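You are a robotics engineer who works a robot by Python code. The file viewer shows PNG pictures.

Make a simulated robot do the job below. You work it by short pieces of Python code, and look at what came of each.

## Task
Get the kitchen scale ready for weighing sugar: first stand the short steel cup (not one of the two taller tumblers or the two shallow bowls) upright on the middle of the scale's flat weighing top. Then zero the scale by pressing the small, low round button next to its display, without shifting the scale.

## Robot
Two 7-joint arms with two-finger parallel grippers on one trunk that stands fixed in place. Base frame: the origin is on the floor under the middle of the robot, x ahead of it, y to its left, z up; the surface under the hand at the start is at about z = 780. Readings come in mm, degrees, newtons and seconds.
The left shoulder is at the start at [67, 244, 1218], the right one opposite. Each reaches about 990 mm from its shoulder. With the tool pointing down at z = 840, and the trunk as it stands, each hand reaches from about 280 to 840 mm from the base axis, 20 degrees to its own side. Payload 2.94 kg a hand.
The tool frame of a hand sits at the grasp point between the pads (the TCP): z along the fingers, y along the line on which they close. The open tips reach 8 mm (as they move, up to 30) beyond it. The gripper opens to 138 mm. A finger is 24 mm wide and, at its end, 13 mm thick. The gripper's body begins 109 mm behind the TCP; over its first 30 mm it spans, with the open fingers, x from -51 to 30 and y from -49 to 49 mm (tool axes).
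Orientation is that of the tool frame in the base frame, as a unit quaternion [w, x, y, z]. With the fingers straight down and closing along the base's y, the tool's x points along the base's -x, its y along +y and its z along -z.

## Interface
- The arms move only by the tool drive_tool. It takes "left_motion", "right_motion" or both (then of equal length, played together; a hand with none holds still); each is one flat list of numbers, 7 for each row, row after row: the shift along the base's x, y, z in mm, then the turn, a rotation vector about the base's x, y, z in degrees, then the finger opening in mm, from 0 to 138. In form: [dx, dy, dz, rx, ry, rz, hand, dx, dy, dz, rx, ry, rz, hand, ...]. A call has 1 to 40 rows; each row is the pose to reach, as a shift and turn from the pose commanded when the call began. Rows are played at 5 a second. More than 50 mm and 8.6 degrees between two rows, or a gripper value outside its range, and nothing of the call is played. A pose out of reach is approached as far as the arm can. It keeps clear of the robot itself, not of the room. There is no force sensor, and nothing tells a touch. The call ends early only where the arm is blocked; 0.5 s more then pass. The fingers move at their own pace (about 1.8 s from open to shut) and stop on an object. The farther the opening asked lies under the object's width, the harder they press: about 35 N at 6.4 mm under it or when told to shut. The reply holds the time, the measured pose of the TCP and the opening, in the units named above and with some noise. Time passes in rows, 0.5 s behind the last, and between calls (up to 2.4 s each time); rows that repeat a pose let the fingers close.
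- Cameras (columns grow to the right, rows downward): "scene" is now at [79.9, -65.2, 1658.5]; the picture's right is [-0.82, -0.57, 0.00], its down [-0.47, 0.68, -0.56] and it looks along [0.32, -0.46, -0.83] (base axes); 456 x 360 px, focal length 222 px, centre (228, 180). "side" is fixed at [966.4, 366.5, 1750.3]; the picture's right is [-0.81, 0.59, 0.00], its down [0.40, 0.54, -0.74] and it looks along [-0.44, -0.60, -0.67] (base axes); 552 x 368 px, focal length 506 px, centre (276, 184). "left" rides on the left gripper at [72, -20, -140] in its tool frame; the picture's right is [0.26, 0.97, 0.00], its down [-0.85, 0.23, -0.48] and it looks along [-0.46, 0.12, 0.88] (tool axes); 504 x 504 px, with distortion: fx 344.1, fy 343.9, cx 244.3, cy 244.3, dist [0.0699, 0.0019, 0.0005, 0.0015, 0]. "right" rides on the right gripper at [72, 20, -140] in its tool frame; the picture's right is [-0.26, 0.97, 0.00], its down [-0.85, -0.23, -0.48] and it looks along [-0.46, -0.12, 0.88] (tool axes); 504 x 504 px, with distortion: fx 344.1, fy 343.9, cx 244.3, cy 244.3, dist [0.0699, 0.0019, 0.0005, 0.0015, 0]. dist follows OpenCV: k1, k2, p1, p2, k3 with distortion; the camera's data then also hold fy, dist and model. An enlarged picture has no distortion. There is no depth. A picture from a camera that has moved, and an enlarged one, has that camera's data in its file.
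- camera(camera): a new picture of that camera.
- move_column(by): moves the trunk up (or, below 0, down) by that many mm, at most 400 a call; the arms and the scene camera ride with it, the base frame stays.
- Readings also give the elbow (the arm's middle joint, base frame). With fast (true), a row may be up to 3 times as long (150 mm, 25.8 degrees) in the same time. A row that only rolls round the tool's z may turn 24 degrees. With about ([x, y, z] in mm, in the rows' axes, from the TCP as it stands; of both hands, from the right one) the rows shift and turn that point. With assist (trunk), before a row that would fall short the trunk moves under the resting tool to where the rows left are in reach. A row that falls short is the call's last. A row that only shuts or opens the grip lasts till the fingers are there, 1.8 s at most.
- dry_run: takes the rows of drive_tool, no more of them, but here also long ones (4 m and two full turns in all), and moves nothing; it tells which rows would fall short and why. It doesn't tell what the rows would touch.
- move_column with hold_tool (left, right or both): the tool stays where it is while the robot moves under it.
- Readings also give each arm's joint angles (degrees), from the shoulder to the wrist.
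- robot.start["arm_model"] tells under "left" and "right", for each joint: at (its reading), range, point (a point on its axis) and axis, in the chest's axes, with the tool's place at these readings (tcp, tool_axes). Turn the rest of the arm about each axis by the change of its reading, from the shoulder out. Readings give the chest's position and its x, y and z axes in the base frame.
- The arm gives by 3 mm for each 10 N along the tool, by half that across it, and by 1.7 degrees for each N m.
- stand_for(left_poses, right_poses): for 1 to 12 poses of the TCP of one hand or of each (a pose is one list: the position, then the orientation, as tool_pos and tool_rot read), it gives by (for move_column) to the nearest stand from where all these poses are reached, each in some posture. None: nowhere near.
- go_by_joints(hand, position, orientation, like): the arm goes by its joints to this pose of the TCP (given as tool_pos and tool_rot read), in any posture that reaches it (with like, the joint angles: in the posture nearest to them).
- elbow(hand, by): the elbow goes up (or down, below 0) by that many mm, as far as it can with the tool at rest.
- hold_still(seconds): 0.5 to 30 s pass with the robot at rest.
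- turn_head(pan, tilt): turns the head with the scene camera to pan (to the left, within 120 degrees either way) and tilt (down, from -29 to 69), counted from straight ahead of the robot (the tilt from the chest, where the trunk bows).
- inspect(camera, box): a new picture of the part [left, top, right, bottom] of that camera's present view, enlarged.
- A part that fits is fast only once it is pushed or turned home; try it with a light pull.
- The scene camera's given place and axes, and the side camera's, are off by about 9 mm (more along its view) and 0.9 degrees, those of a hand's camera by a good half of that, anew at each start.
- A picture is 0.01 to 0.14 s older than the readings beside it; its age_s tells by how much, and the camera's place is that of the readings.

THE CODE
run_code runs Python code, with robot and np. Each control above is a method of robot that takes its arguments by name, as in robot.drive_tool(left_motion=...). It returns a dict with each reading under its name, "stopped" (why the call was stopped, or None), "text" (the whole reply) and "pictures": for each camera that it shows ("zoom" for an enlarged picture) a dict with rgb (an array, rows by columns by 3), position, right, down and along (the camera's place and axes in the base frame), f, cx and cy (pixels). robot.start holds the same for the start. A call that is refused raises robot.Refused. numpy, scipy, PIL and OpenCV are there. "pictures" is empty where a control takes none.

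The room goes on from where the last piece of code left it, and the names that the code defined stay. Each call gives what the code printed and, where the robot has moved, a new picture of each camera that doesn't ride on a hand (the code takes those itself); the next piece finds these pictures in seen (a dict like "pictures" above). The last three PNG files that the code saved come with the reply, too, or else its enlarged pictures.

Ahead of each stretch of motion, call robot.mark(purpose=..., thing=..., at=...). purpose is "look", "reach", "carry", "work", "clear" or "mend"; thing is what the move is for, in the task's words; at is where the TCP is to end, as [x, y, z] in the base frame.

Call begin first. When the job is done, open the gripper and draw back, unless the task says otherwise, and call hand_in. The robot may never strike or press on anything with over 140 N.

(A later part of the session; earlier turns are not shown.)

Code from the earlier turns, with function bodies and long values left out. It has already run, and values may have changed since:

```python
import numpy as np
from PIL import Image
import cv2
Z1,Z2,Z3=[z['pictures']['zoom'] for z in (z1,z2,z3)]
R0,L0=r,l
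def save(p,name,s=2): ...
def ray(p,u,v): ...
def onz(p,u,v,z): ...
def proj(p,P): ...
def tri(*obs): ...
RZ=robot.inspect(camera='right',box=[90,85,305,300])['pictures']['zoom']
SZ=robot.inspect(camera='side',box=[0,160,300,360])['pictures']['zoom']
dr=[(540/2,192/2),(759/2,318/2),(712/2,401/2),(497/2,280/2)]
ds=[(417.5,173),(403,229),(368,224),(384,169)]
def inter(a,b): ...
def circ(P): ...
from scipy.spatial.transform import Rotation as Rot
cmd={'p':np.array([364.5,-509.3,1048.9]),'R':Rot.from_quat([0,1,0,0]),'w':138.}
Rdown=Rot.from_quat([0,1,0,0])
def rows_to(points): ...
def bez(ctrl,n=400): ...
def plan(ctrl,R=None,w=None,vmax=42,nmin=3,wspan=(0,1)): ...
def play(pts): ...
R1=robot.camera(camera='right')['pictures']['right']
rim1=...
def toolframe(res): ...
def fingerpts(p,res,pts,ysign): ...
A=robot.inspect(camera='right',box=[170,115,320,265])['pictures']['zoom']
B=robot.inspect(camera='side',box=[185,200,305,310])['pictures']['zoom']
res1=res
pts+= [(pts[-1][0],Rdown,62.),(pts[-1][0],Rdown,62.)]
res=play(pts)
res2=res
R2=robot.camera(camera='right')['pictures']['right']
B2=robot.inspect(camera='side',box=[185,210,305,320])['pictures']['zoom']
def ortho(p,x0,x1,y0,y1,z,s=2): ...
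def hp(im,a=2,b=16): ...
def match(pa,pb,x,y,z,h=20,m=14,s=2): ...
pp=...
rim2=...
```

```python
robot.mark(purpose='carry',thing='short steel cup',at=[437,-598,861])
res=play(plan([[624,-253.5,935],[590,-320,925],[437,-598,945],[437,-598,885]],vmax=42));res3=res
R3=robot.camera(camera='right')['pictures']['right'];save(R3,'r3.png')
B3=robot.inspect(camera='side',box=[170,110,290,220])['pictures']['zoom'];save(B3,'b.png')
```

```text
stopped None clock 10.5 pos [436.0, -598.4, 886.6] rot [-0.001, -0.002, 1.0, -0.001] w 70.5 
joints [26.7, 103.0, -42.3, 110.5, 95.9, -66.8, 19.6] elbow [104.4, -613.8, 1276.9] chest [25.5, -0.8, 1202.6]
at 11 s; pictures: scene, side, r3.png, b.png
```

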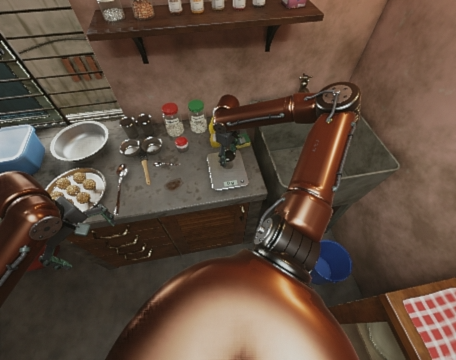

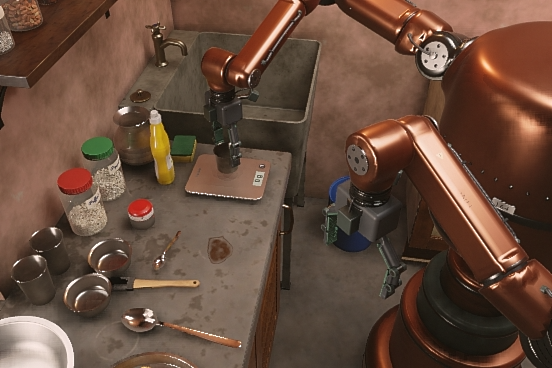

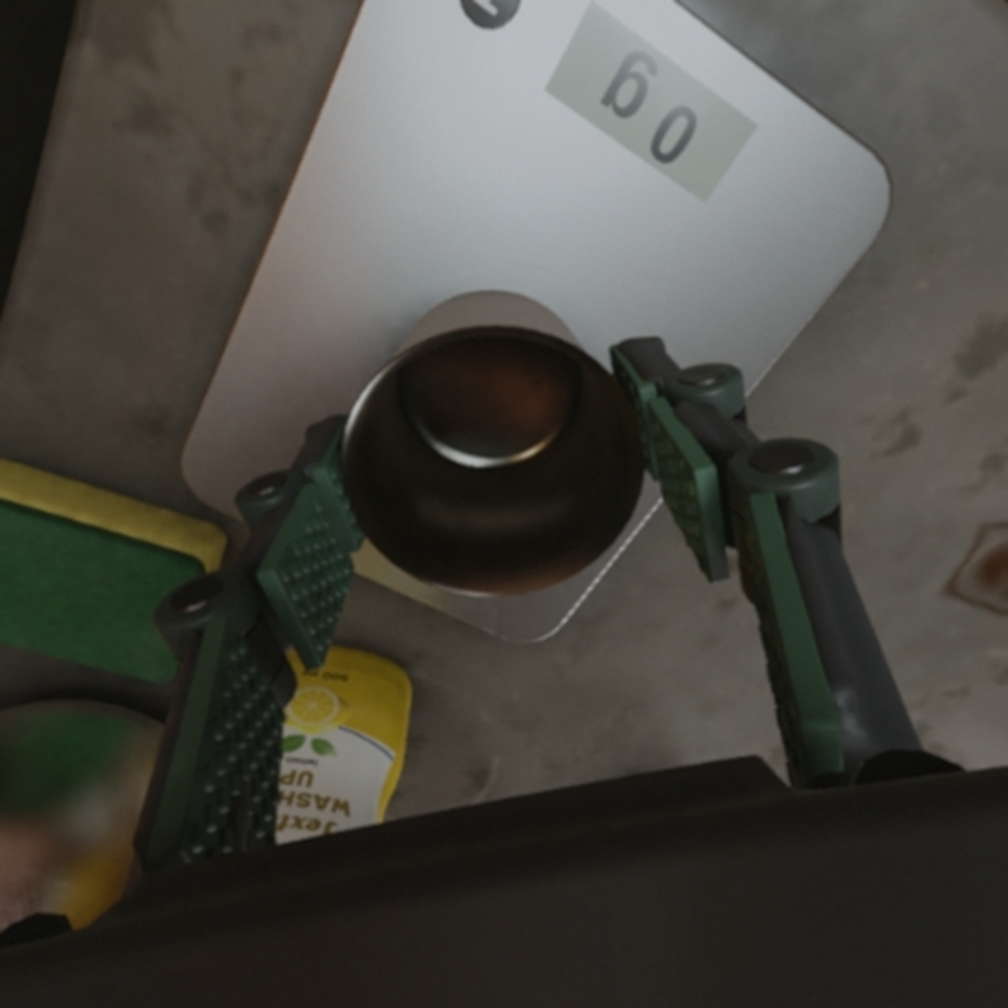

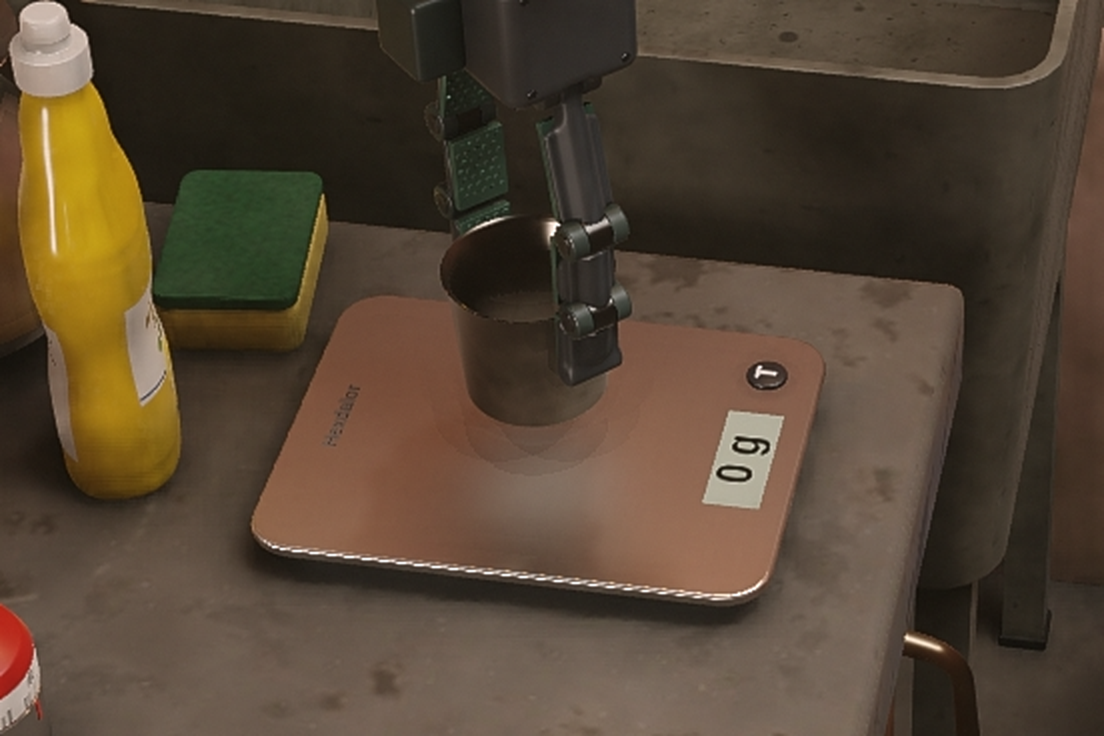

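```python
d3=[(594,1),(757,125),(707,203),(545,90)]
for a,b,c in zip(dr,d3,[ds[0],ds[1],ds[2],ds[3]]):
    print(tri((RZ,*a),(R3,b[0]/2,b[1]/2)),tri((Z1,*c),(R3,b[0]/2,b[1]/2)))
E3={'near':[(680,2),(870,150)],'right':[(360,5),(190,435)],'far':[(365,578),(500,633)],'left':[(880,235),(560,627)]}
for zs in (790,795,800):
    Ln={k:[onz(R3,u/2,v/2,zs)[:2] for u,v in e] for k,e in E3.items()}
    C3=np.array([inter(Ln[a],Ln[b]) for a,b in (('near','right'),('right','far'),('far','left'),('left','near'))])
    print(zs,C3.mean(0).round(1),[float(np.linalg.norm(C3[i]-C3[i-1]).round(1)) for i in range(4)])
print('rim',circ(np.array([onz(R3,u,v,882.5) for u,v in rim2])))
foot3=np.array([(468,395),(485,414),(510,423),(540,425),(570,419),(595,404)])/2
for z in (818,822,826):print(z,circ(np.array([onz(B3,u,v,z) for u,v in foot3])))
```

```text
(array([ 345.9, -546.4,  795.2]), [1.5, 1.5]) (array([ 345.2, -544.7,  795.9]), [2.1, 2.1])
(array([ 387.3, -505.3,  793.7]), [0.9, 0.9]) (array([ 386.2, -504.1,  794.6]), [2.2, 2.2])
(array([ 403.7, -521.5,  795.5]), [1.1, 1.1]) (array([ 403.2, -520.5,  796.6]), [1.7, 1.7])
(array([ 362.1, -563. ,  794.2]), [1.0, 1.0]) (array([ 361.6, -561.7,  796.4]), [1.6, 1.6])
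790 [ 436.8 -594.6] [167.8, 225.3, 168.2, 214.9]
795 [ 435.2 -594.3] [164.3, 220.5, 164.6, 210.4]
800 [ 433.7 -593.9] [160.7, 215.7, 161.1, 205.8]
rim (array([ 435.2, -596.9]), np.float64(35.2), np.float64(0.7))
818 (array([ 428. , -605.5]), np.float64(30.7), np.float64(0.2))
822 (array([ 430.3, -601.3]), np.float64(30.6), np.float64(0.2))
826 (array([ 432.6, -597.1]), np.float64(30.4), np.float64(0.2))
at 11 s; pictures: none, as the robot has not moved
```

```python
robot.mark(purpose='carry',thing='short steel cup',at=[437.5,-598,860])
res=play(plan([[437.5,-598,860]],vmax=8));res4=res
R4=robot.camera(camera='right')['pictures']['right'];save(R4,'r4.png')
B4=robot.inspect(camera='side',box=[170,110,290,220])['pictures']['zoom'];save(B4,'b.png')
```

```text
stopped None clock 11.9 pos [437.0, -596.9, 861.9] rot [-0.001, -0.002, 1.0, -0.001] w 70.5 
joints [25.7, 100.5, -43.3, 109.7, 93.1, -65.5, 20.4] elbow [108.9, -615.0, 1261.2] chest [25.6, -0.9, 1202.6]
at 12 s; pictures: scene, side, r4.png, b.png
```

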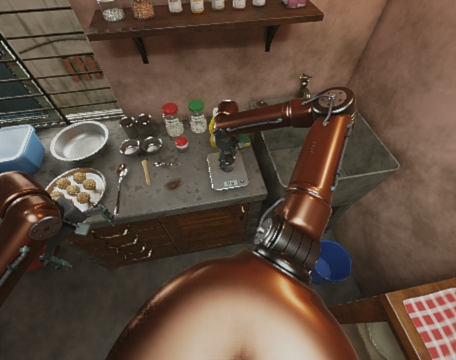

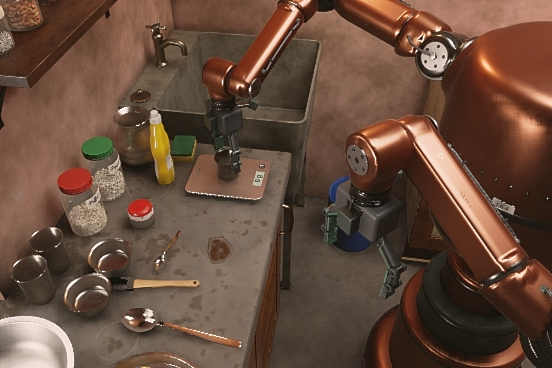

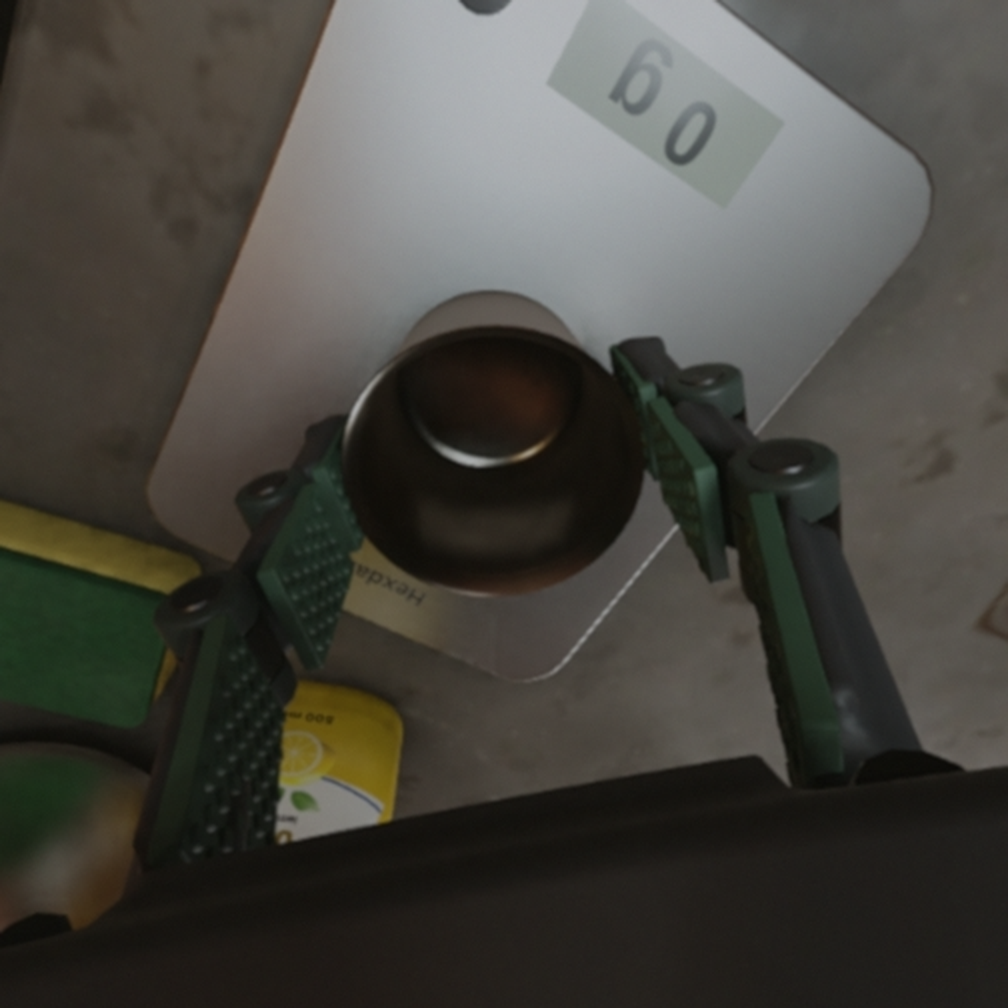

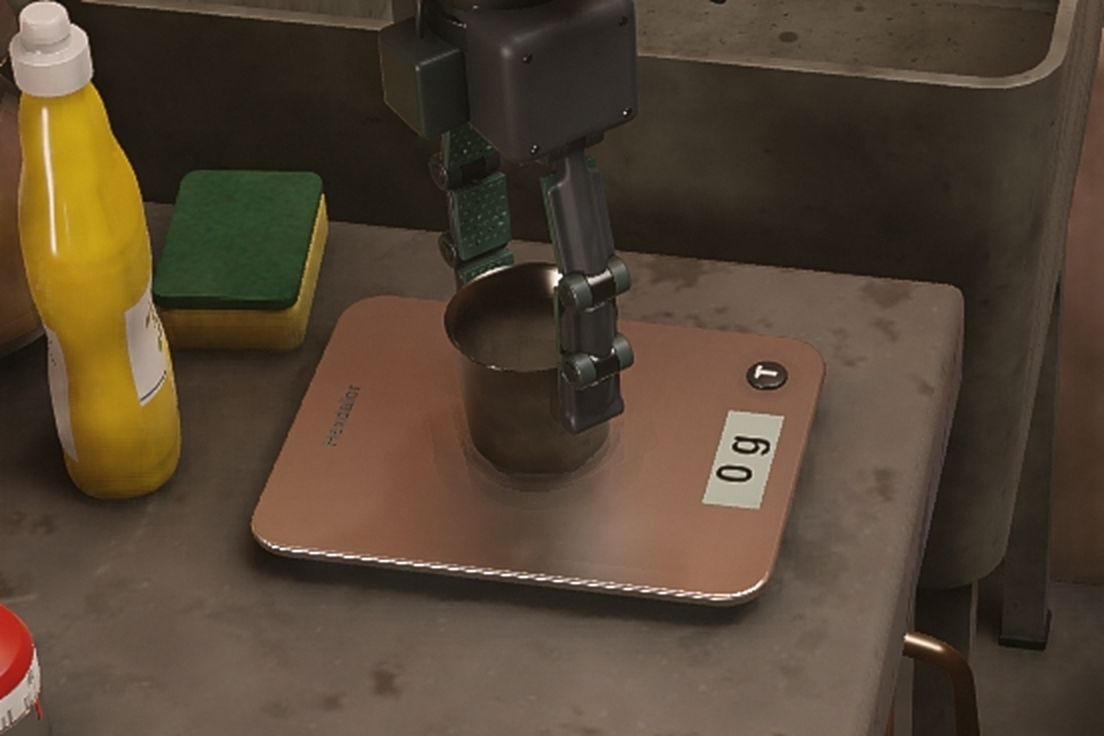

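```python
for (x,y) in [(553,-524),(495,-417),(509,-455),(317,-679),(345,-685),(365,-690)]:
    for nm,pa,pb in (('R0-R4',R0,R4),('Z1-R4',Z1,R4),('SZ-R4',SZ,R4)):
        ok=True
        for p in (pa,pb):
            uv=proj(p,[x,y,776])[0];H,W=p['rgb'].shape[:2];ok&=(15<uv[0]<W-15 and 15<uv[1]<H-15)
        if ok:
            ua,ub,c=match(pa,pb,x,y,776,h=15,m=10);print(x,y,nm,round(float(c),2),tri((pa,*ua),(pb,*ub)))
for nm,pa,pb in (('R0-R4',RZ,R4),('Z1-R4',Z1,R4),('R0-Z1',RZ,Z1)):
    ua,ub,c=match(pa,pb,374,-534,795,h=15,m=8);print('display',nm,round(float(c),2),tri((pa,*ua),(pb,*ub)))
B4=robot.inspect(camera='side',box=[205,150,275,195])['pictures']['zoom'];save(B4,'b.png')
```

```text
553 -524 R0-R4 0.4 (array([ 540. , -521.8,  794.1]), [1.4, 1.4])
553 -524 Z1-R4 0.38 (array([ 553.6, -519.3,  779.5]), [1.7, 1.7])
553 -524 SZ-R4 0.38 (array([ 553.5, -519.8,  779.1]), [1.6, 1.6])
509 -455 R0-R4 0.97 (array([ 509. , -455. ,  776.5]), [0.2, 0.2])
509 -455 SZ-R4 0.98 (array([ 509.4, -456.6,  775.3]), [1.1, 1.1])
345 -685 R0-R4 0.97 (array([ 345.8, -686.3,  770. ]), [1.5, 1.5])
345 -685 Z1-R4 0.96 (array([ 348.8, -680.2,  781.4]), [0.9, 0.9])
365 -690 R0-R4 0.97 (array([ 366.4, -692.4,  767.8]), [1.4, 1.4])
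365 -690 Z1-R4 0.58 (array([ 369.1, -683.7,  782.5]), [0.6, 0.6])
display R0-R4 0.74 (array([ 375.4, -533.5,  794.2]), [1.3, 1.3])
display Z1-R4 0.55 (array([ 376.4, -534.7,  795.6]), [2.4, 2.4])
display R0-Z1 0.88 (array([ 373., -533.,  795.]), [1.4, 1.4])
at 12 s; pictures: b.png
```

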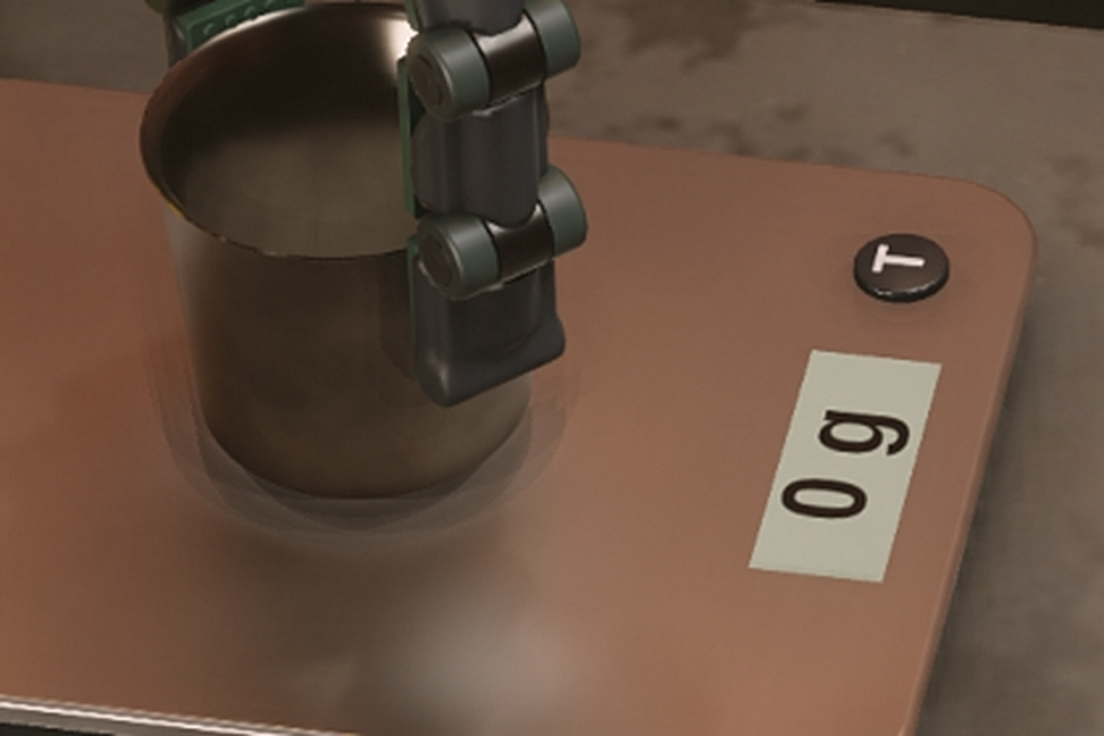

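```python
from scipy.optimize import least_squares
S_all=[robot.inspect(camera='side',box=b)['pictures']['zoom'] for b in ([130,190,290,300],[100,250,270,362])]
views={'R0':(R0,'h',robot.start),'RZ':(RZ,'h',robot.start),'R1':(R1,'h',res1),'R2':(R2,'h',res2),'R3':(R3,'h',res3),'R4':(R4,'h',res4),
       'Z1':(Z1,'s',None),'Z2':(Z2,'s',None),'Sa':(S_all[0],'s',None),'Sb':(S_all[1],'s',None)}
def inside(p,P,m=22):
    uv=proj(p,P)[0];H,W=p['rgb'].shape[:2];return m<uv[0]<W-m and m<uv[1]<H-m
tracks=[]
cand=[(553,-524),(495,-417),(449,-400),(589,-392),(565,-425),(610,-370),(575,-365),(605,-410),(322,-502),(317,-679),(248,-606),(509,-455),(345,-685),(365,-690),(300,-650),(700,-275),(690,-260),(730,-245),(470,-410),(520,-350),(505,-335),(626,-331),(680,-200),(660,-490),(640,-510)]
for x,y in cand:
    vs=[k for k,(p,_,_) in views.items() if inside(p,[x,y,777]) and k!='RZ']
    best=None
    for ref in vs:
        ob=[(ref,proj(views[ref][0],[x,y,777])[0])]
        for k in vs:
            if k==ref: continue
            ua,ub,c=match(views[ref][0],views[k][0],x,y,777,h=14,m=10)
            if c>0.9 and np.linalg.norm(onz(views[k][0],*ub,777)[:2]-[x,y])<9: ob.append((k,ub))
        if best is None or len(ob)>len(best): best=ob
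    if best and len(best)>1: tracks.append(('c',np.array([x,y,777.]),best));print(x,y,[k for k,_ in best])
d4=[None,(784,123),(726,208),(547,82)]
for i in range(4):
    ob=[('RZ',np.array(dr[i])),('Z1',np.array(ds[i])),('R3',np.array(d3[i])/2)]
    if d4[i]: ob.append(('R4',np.array(d4[i])/2))
    tracks.append(('t',onz(RZ,*dr[i],795),ob))
tracks.append(('b',np.array([334.,-572,797]),[('RZ',np.array([421/2,181/2])),('Z1',np.array([406.5,146.5]))]))
# finger pad corners: (view, sign y, sign x, pixel at 2x)
fing=[('R0',1,1,(779,332)),('R0',1,-1,(781,417)),('R0',-1,1,(206,478)),('R0',-1,-1,(247,551)),
      ('R1',1,1,(696,335)),('R1',1,-1,(702,418)),('R1',-1,1,(275,444)),('R1',-1,-1,(309,514))]
def corr(p,x):
    Rc=np.array([p['right'],p['down'],p['along']]).T;q=dict(p)
    q['position']=p['position']+Rc@x[:3];Rn=Rc@Rot.from_rotvec(np.radians(x[3:6])).as_matrix()
    q['right'],q['down'],q['along']=Rn.T;return q
def solve(tracks,fing,fviews):
    hv=sorted({id(v[2]) for v in views.values() if v[1]=='h'});nh=len(hv)
    def cams(x):
        out={}
        for k,(p,t,r) in views.items():
            out[k]=corr(p,x[0:6]+x[16+len(fviews)+6*hv.index(id(r)):][:6]) if t=='h' else corr(p,x[6:12])
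        return out
    o=16+len(fviews)+6*nh
    def f(x):
        cs=cams(x);zz={'c':x[12],'t':x[13],'b':x[14]};r=[x[:3]/3,x[3:6]/.35,x[6:9]/6,x[9:12]/.6,[(x[15]-11.5)/.7],[(x[16]-8)/1.5]]
        e=x[16+len(fviews):o].reshape(-1,6);r+=[(e[:,:3]/.5).ravel(),(e[:,3:]/.12).ravel()]
        for i,(t,_,ob) in enumerate(tracks):
            P=np.r_[x[o+2*i:o+2*i+2],zz[t]]
            for k,uv in ob: r.append((proj(cs[k],P)[0]-uv)/(0.5 if cs[k]['f']<500 else 1.))
        for k,sy,sx,uv in fing:
            rs=views[k][2];ot,Rt=toolframe(rs)
            P=ot+Rt.apply([sx*x[15],sy*rs['right_width']/2,x[16+fviews.index(k)]]);r.append((proj(cs[k],P)[0]-np.array(uv)/2)/1.5)
        return np.concatenate(r)
    x0=np.r_[np.zeros(12),777,795,797,11.5,[8]+[22]*(len(fviews)-1),np.zeros(6*nh),np.concatenate([t[1][:2] for t in tracks])]
    s=least_squares(f,x0,loss='soft_l1');cov=np.linalg.inv(s.jac.T@s.jac)
    print('hand',s.x[:6].round(2),'side',s.x[6:12].round(2),'\nz',s.x[12:15].round(1),np.sqrt(np.diag(cov))[12:15].round(1),'step',(s.x[13]-s.x[12]).round(1),np.sqrt(cov[12,12]+cov[13,13]-2*cov[12,13]).round(2),'fing',s.x[15:16+len(fviews)].round(1),'rms',np.sqrt((s.fun**2).mean()).round(2))
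    for i,t in enumerate(tracks):
        if t[0]=='b':print('button',s.x[o+2*i:o+2*i+2].round(1))
    return s,cams(s.x)
sol,cs=solve(tracks,fing,['R0','R1'])
```

```text
553 -524 ['R0', 'Z1', 'Sa']
495 -417 ['R0', 'Sa']
449 -400 ['R0', 'Sa']
589 -392 ['R0', 'R1', 'Z2', 'Sa']
565 -425 ['R0', 'Sa']
610 -370 ['R0', 'R1', 'R2', 'Z2', 'Sa', 'Sb']
575 -365 ['R0', 'R1', 'R2', 'Z2', 'Sa']
605 -410 ['R0', 'R1', 'Sa']
317 -679 ['R0', 'Z1']
509 -455 ['R0', 'R3', 'R4', 'Sa']
345 -685 ['R0', 'R3', 'R4', 'Z1']
365 -690 ['R0', 'R3', 'R4']
300 -650 ['R0', 'Z1']
700 -275 ['Z2', 'R0', 'Sb']
730 -245 ['R2', 'R1', 'Sb']
470 -410 ['R0', 'Sa']
520 -350 ['R1', 'Sa']
626 -331 ['R0', 'R1', 'Sa', 'Sb']
640 -510 ['R4', 'R3']
hand [-2.47  5.64 -2.59  0.14  0.66  0.  ] side [-2.59  4.81 -0.01  0.15 -0.13 -0.24] 
z [777.4 796.1 797.3] [2.  2.  2.3] step 18.7 0.68 fing [11.1  8.6 18.8] rms 0.79
button [ 339.7 -572.5]
at 12 s; pictures: 030_zoom.png, 031_zoom.png
```

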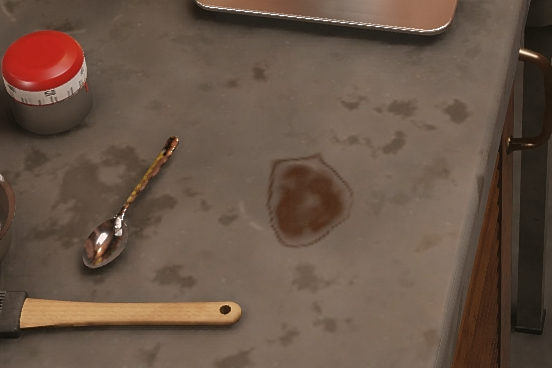

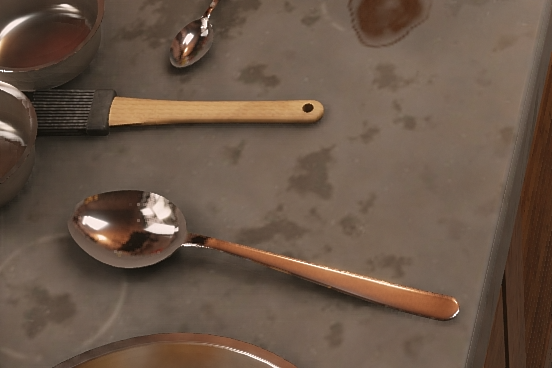

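```python
robot.mark(purpose='carry',thing='short steel cup',at=[437.5,-598,857.5])
res=play(plan([[437.5,-598,857.5]],vmax=8,nmin=2));res5=res
B5=robot.inspect(camera='side',box=[205,150,275,195])['pictures']['zoom'];save(B5,'b.png')
```

```text
stopped None clock 12.5 pos [437.2, -597.4, 860.4] rot [-0.001, -0.003, 1.0, -0.001] w 70.5 
joints [25.7, 100.3, -43.3, 109.6, 93.0, -65.5, 20.3] elbow [109.0, -616.1, 1260.8] chest [25.3, -0.6, 1202.7]
at 12 s; pictures: scene, side, b.png
```

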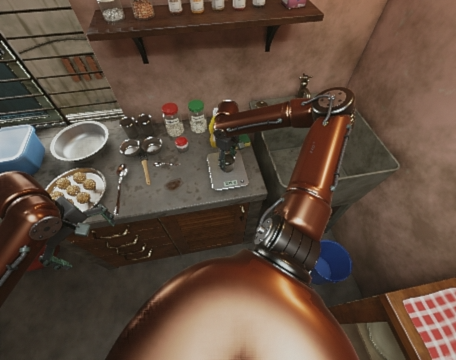

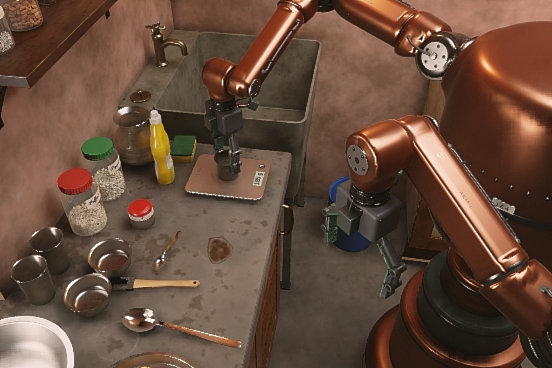

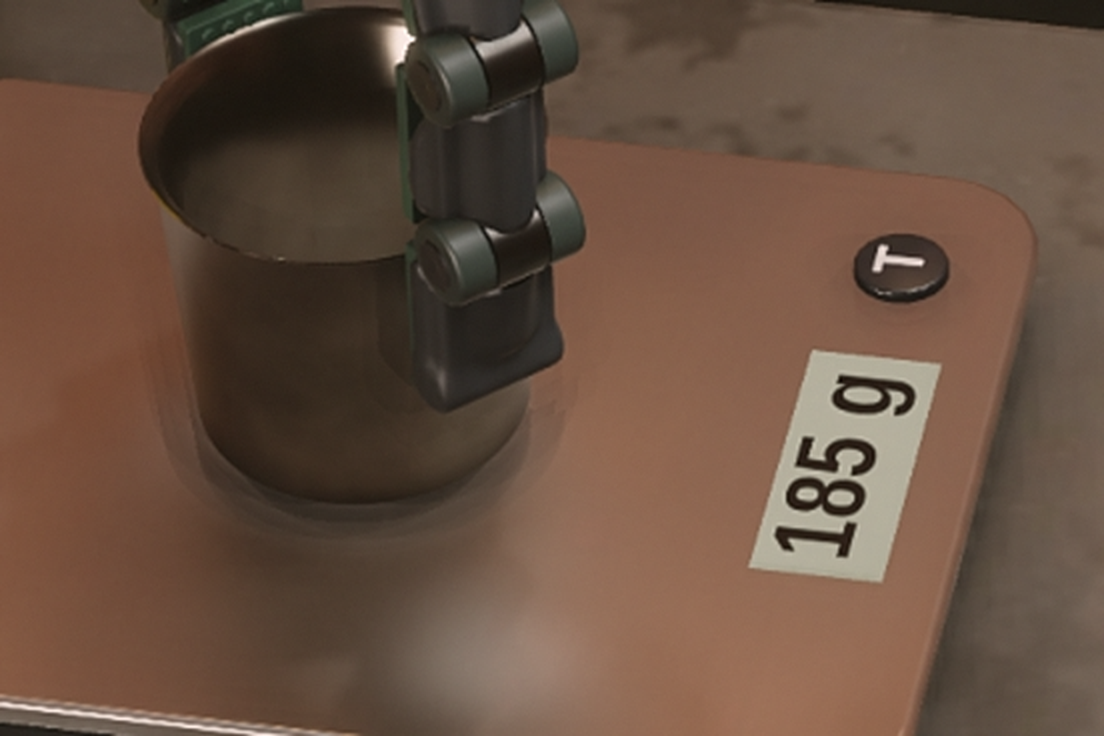

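```python
robot.mark(purpose='clear',thing='short steel cup',at=[437.5,-598,905])
pts=[(cmd['p'].copy(),Rdown,94.)]
w0=cmd['w'];cmd['w']=94.
pts+=plan([[437.5,-598,905]],vmax=20)
res=play(pts)
B6=robot.inspect(camera='side',box=[170,110,290,220])['pictures']['zoom'];save(B6,'b0.png')
robot.mark(purpose='reach',thing='small round button next to the display',at=[340,-572.5,855])
pts=plan([[410,-591,915],[340,-572.5,925],[340,-572.5,855]],w=0.,vmax=24,wspan=(0.15,0.85))
print(np.array([np.r_[p,w] for p,_,w in pts]).round())
res=play(pts);res7=res
R7=robot.camera(camera='right')['pictures']['right'];save(R7,'r7.png')
B7=robot.inspect(camera='side',box=[205,135,285,195])['pictures']['zoom'];save(B7,'b.png')
```

```text
stopped None clock 14.4 pos [437.7, -597.0, 906.1] rot [0.0, -0.003, 1.0, -0.001] w 94.2 
joints [27.3, 104.4, -40.9, 110.9, 97.8, -68.2, 19.2] elbow [100.1, -610.9, 1287.1] chest [25.5, -0.8, 1202.6]
[[ 433. -597.  906.   94.]
 [ 421. -594.  909.   84.]
 [ 404. -589.  912.   69.]
 [ 383. -584.  911.   54.]
 [ 363. -578.  904.   40.]
 [ 348. -575.  889.   25.]
 [ 342. -573.  872.   10.]
 [ 340. -573.  860.    0.]
 [ 340. -572.  855.    0.]]
stopped None clock 16.8 pos [339.3, -571.3, 855.0] rot [-0.002, 0.001, 1.0, 0.0] w 0.0 
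joints [17.2, 116.3, -49.9, 126.7, 92.8, -46.7, 26.0] elbow [69.2, -592.3, 1349.8] chest [25.4, -0.6, 1202.6]
at 17 s; pictures: scene, side, b0.png, r7.png, b.png
```

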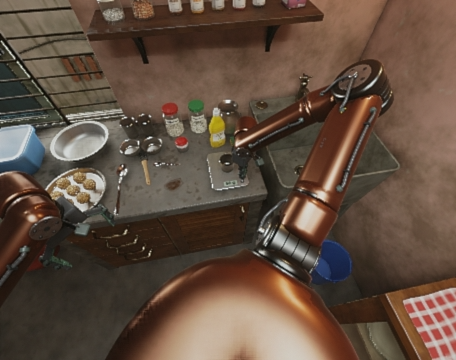

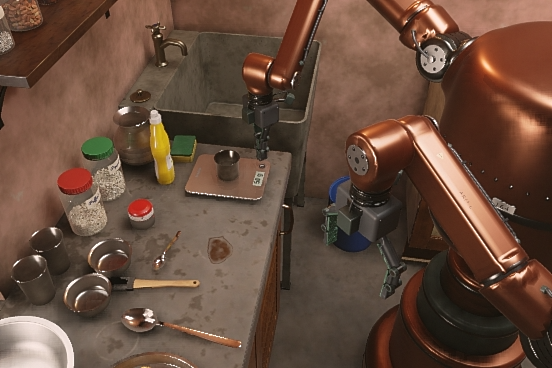

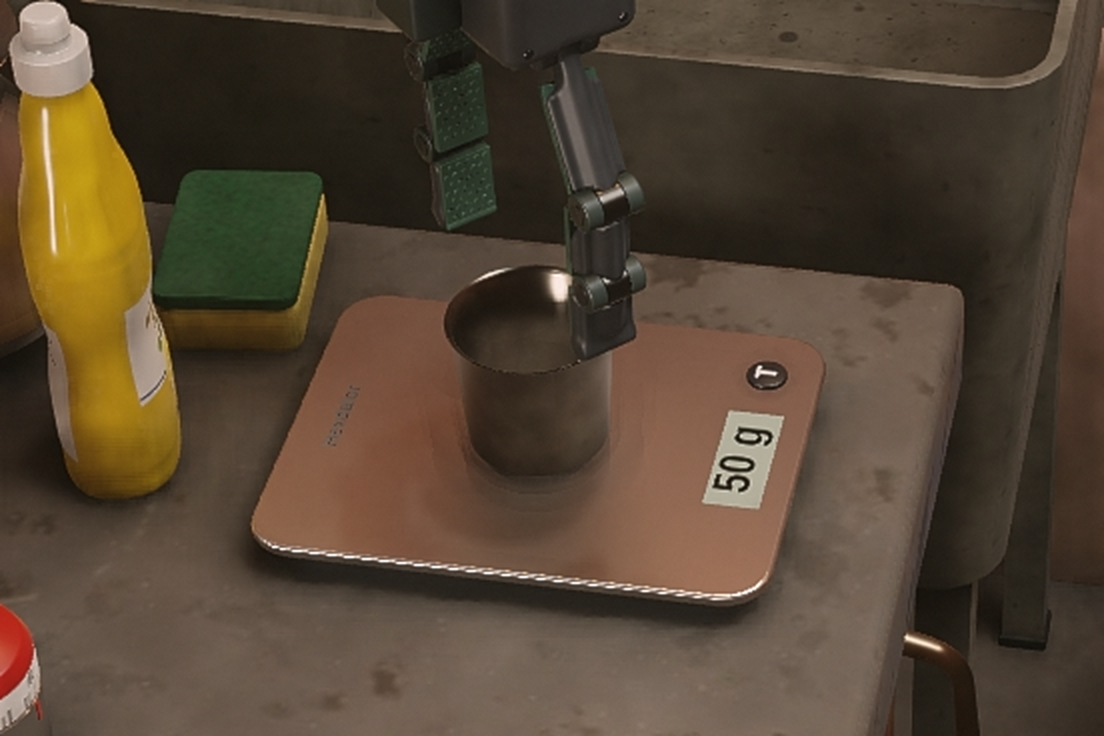

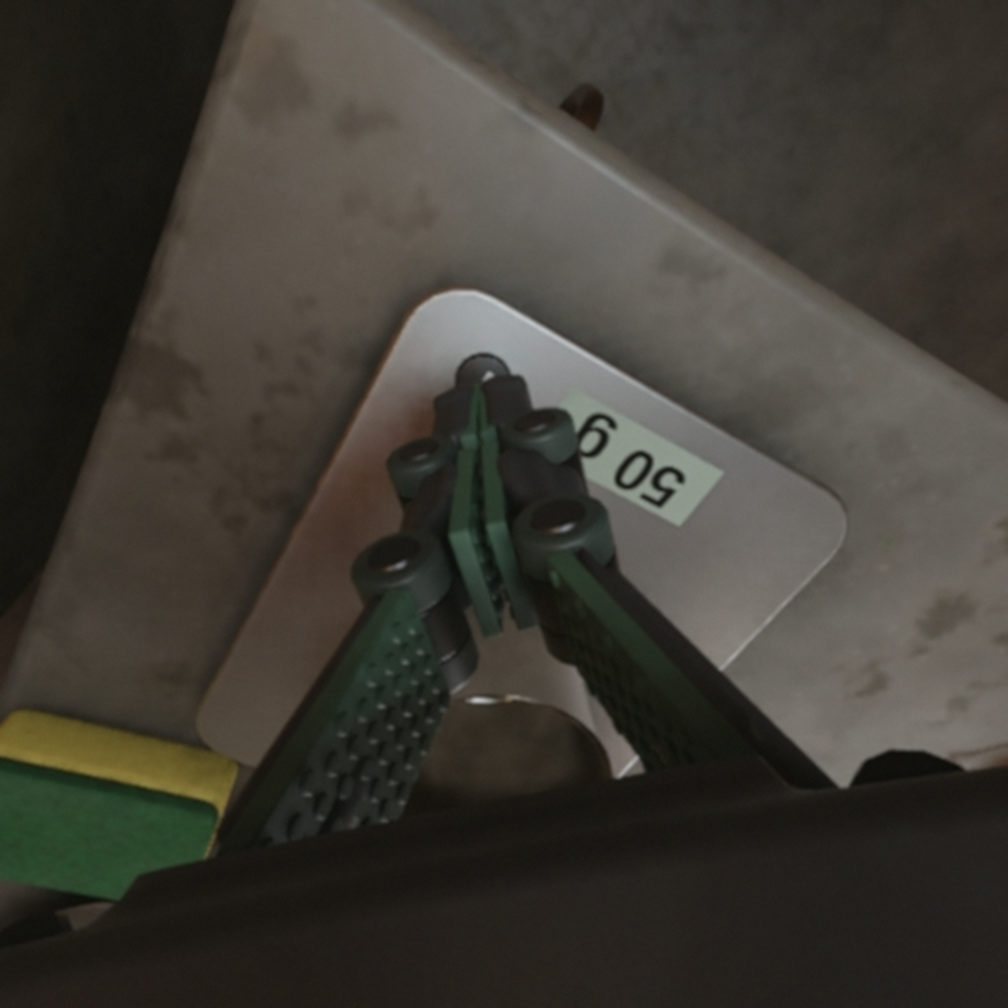

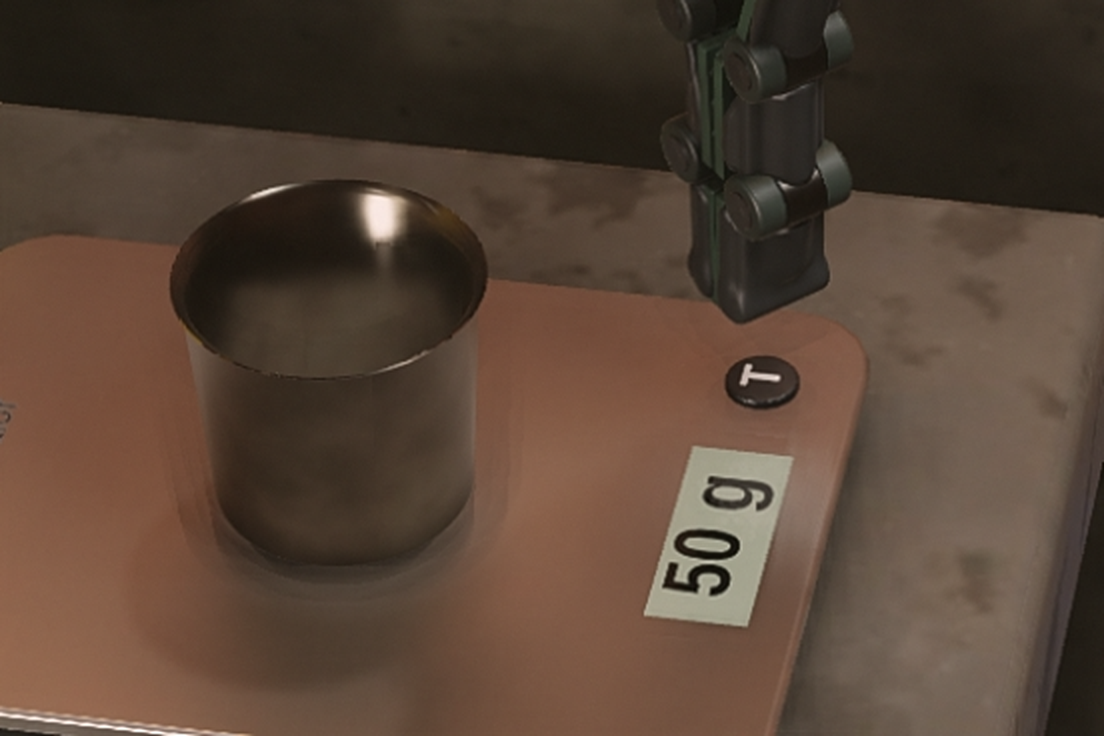

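```python
A7=robot.inspect(camera='right',box=[200,160,290,250])['pictures']['zoom'];save(A7,'a.png')
xh,xs=sol.x[:6],sol.x[6:12]
A7c=corr(A7,xh);B7c=corr(B7,xs);R7c=corr(R7,xh)
ot,Rt=toolframe(res7)
def overlay(p,name,zt):
    im=cv2.resize(p['rgb'],None,fx=2,fy=2,interpolation=cv2.INTER_CUBIC).copy()
    im=np.clip(im.astype(float)*1.5,0,255).astype(np.uint8)
    P=ot+Rt.apply([[12,13,zt],[12,0,zt],[12,-13,zt],[-12,-13,zt],[-12,0,zt],[-12,13,zt]])
    cv2.polylines(im,[(proj(p,P)*2).round().astype(np.int32)],True,(0,255,255),1)
    a=np.linspace(0,6.283,40);P=np.c_[339.7+9.5*np.cos(a),-572.5+9.5*np.sin(a),np.full(40,798.3)]
    cv2.polylines(im,[(proj(p,P)*2).round().astype(np.int32)],True,(255,0,0),1)
    Image.fromarray(im).save(name)
overlay(A7c,'a.png',28);overlay(B7c,'b.png',28)
```

```text
at 17 s; pictures: a.png, b.png
```

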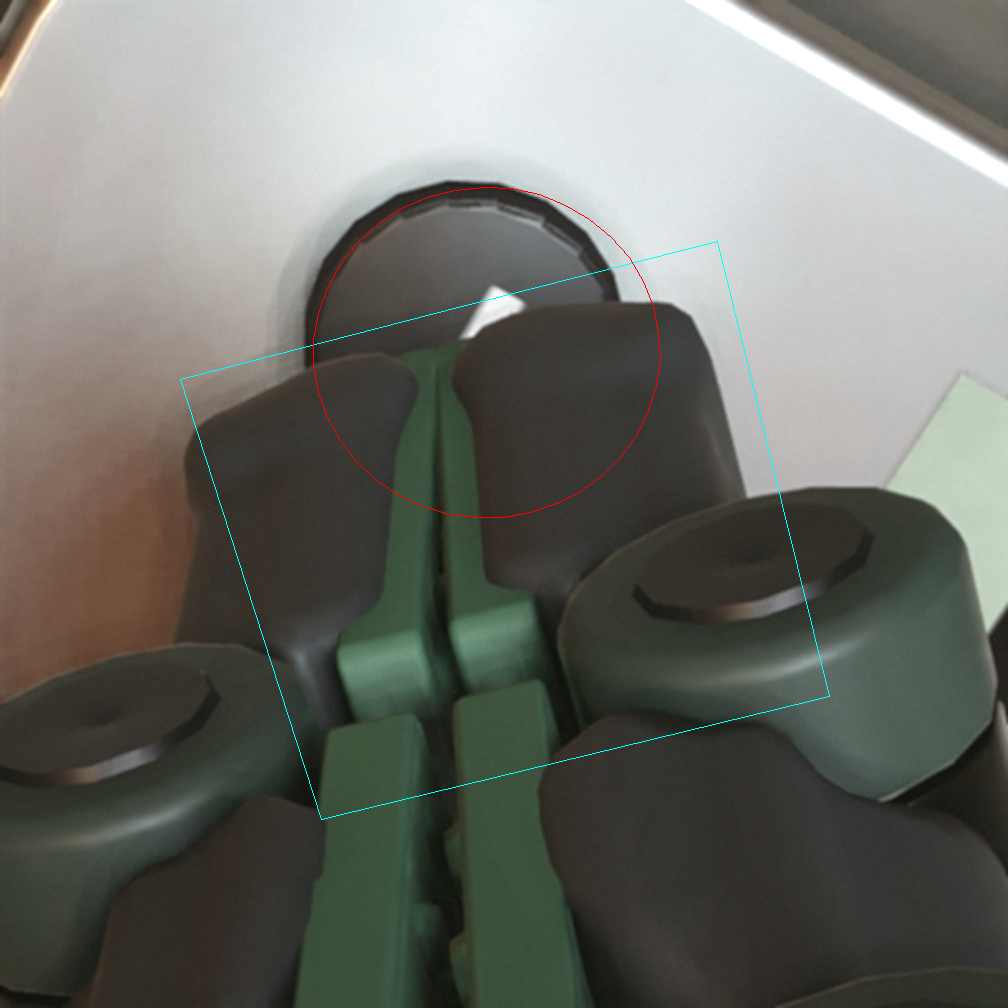

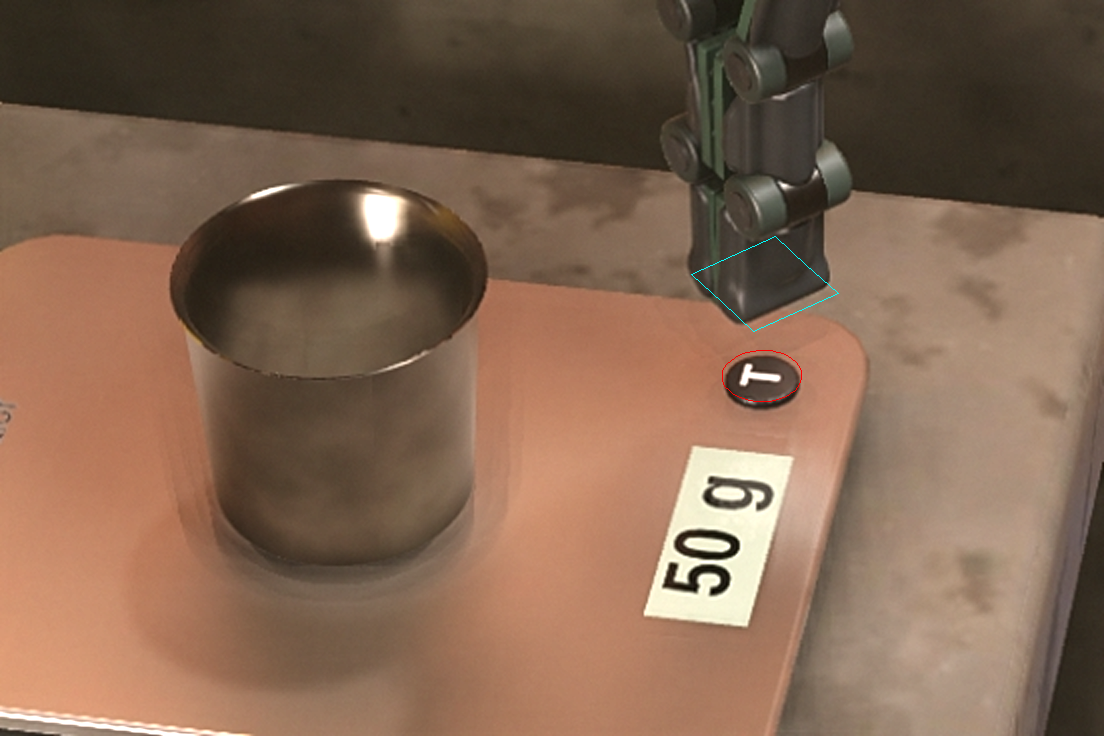

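```python
robot.mark(purpose='work',thing='small round button next to the display',at=[340,-573.5,820.5])
pts=[(np.array([340,-573.5,z]),Rdown,0.) for z in (851,843,835,829,825.5,822.5,820.5)]
res=play(pts);res8=res
B8=robot.inspect(camera='side',box=[205,135,285,195])['pictures']['zoom'];save(B8,'b0.png')
robot.mark(purpose='clear',thing='small round button next to the display',at=[340,-573.5,855])
res=play(plan([[340,-573.5,855]],vmax=18))
B9=robot.inspect(camera='side',box=[205,135,285,195])['pictures']['zoom'];save(B9,'b.png')
```

```text
stopped None clock 18.5 pos [339.2, -572.6, 824.4] rot [-0.002, 0.0, 1.0, -0.001] w 0.0 
joints [15.4, 112.2, -50.9, 125.1, 87.5, -45.9, 28.3] elbow [77.6, -603.6, 1325.4] chest [26.3, 0.7, 1202.5]
stopped None clock 19.6 pos [338.3, -572.3, 856.7] rot [-0.002, 0.001, 1.0, 0.0] w 0.0 
joints [16.9, 116.6, -49.8, 126.7, 93.1, -46.5, 25.7] elbow [71.6, -593.7, 1353.6] chest [25.7, -0.1, 1201.9]
at 20 s; pictures: scene, side, b0.png, b.png
```

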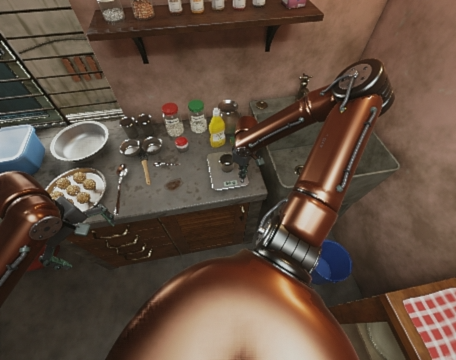

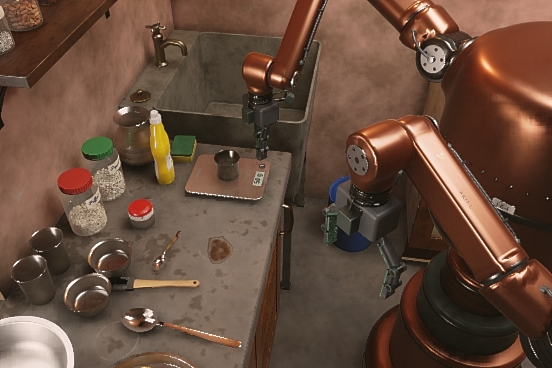

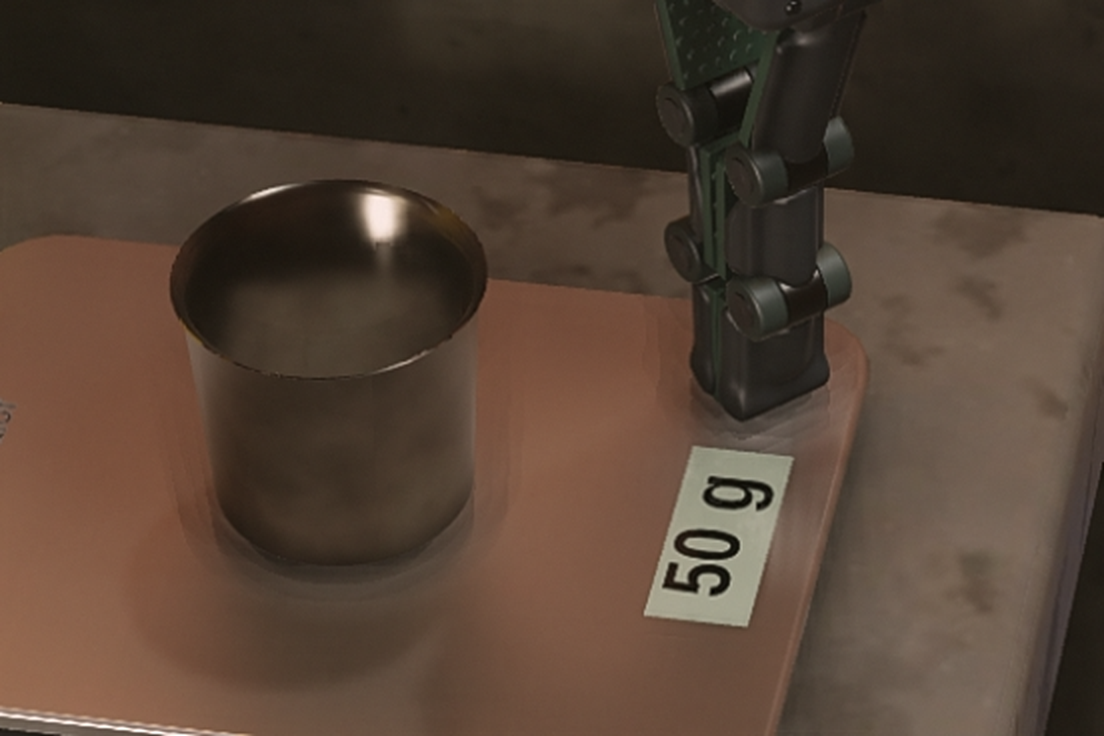

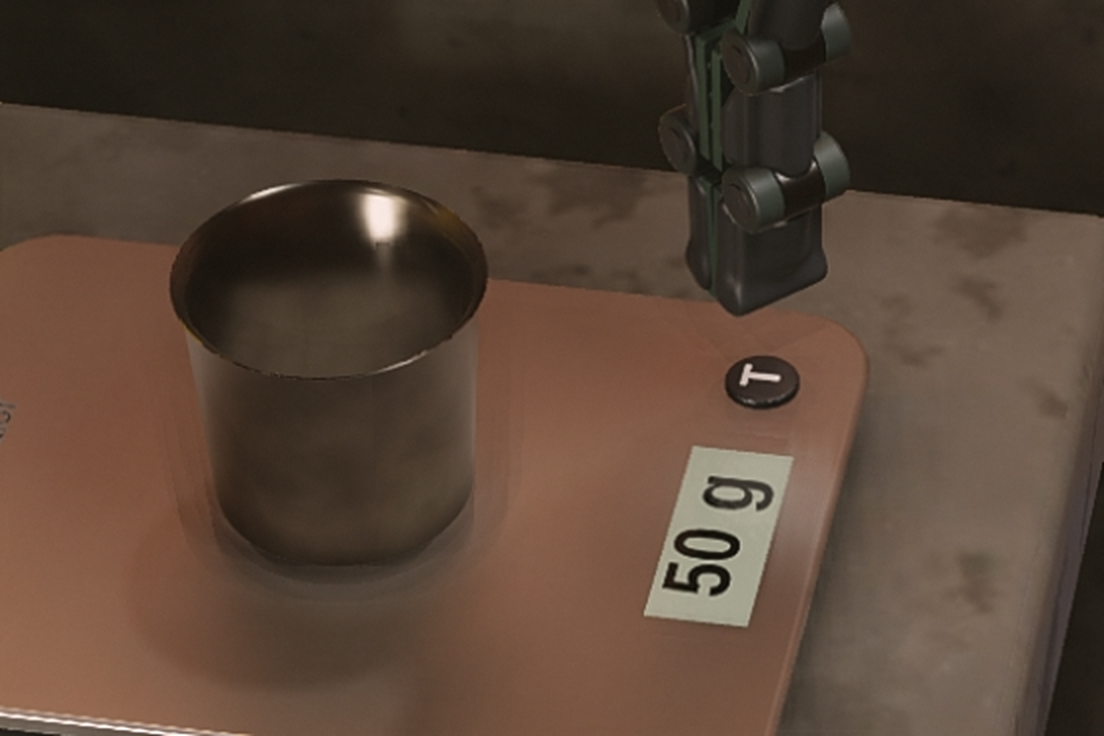

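```python
r_=robot.inspect(camera='side',box=[205,135,285,195]);save(r_['pictures']['zoom'],'b.png');print(r_['text'])
```

```text
6.13 times; it has an f, cx and cy of its own
at 20 s; pictures: b.png
```

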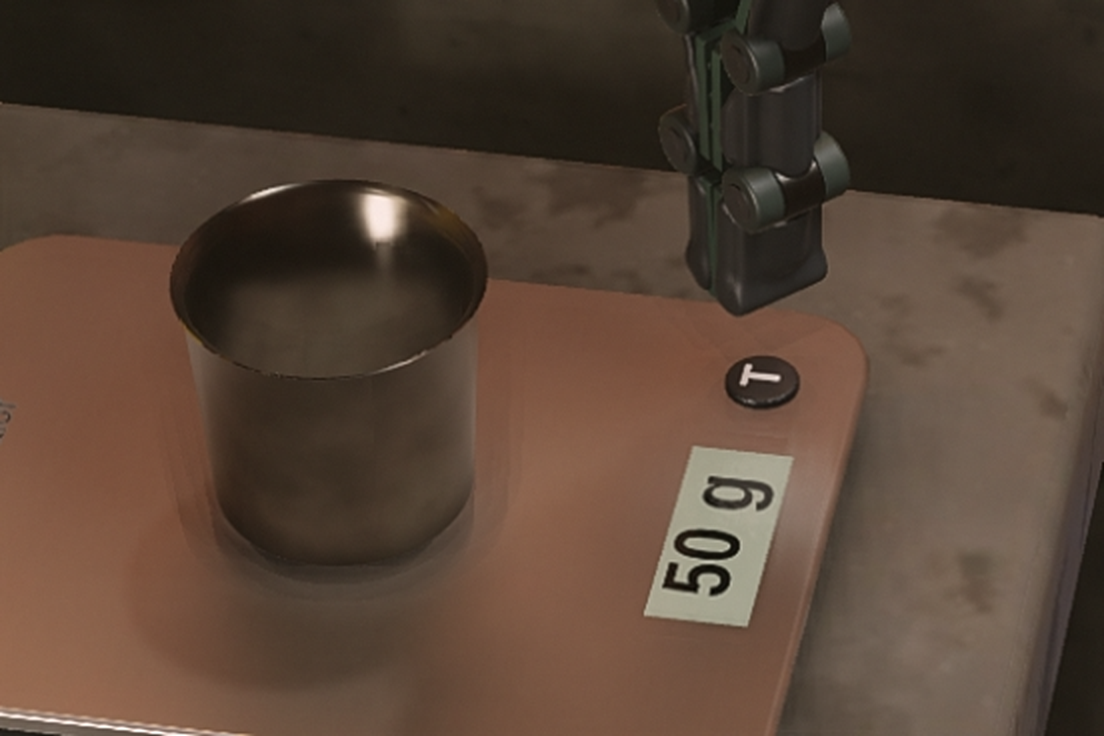

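```python
r_=robot.hold_still(seconds=1.0);print(r_['clock'],r_['right_tool_pos'])
save(robot.inspect(camera='side',box=[205,135,285,195])['pictures']['zoom'],'b.png')
a=np.hstack([B8['rgb'][120:240,310:450],B9['rgb'][120:240,310:450]])
Image.fromarray(np.clip(a*1.7,0,255).astype(np.uint8)).resize((1120,480),Image.LANCZOS).save('c.png')
```

```text
20.6 [338.5, -572.3, 856.8]
at 21 s; pictures: scene, side, b.png, c.png
```

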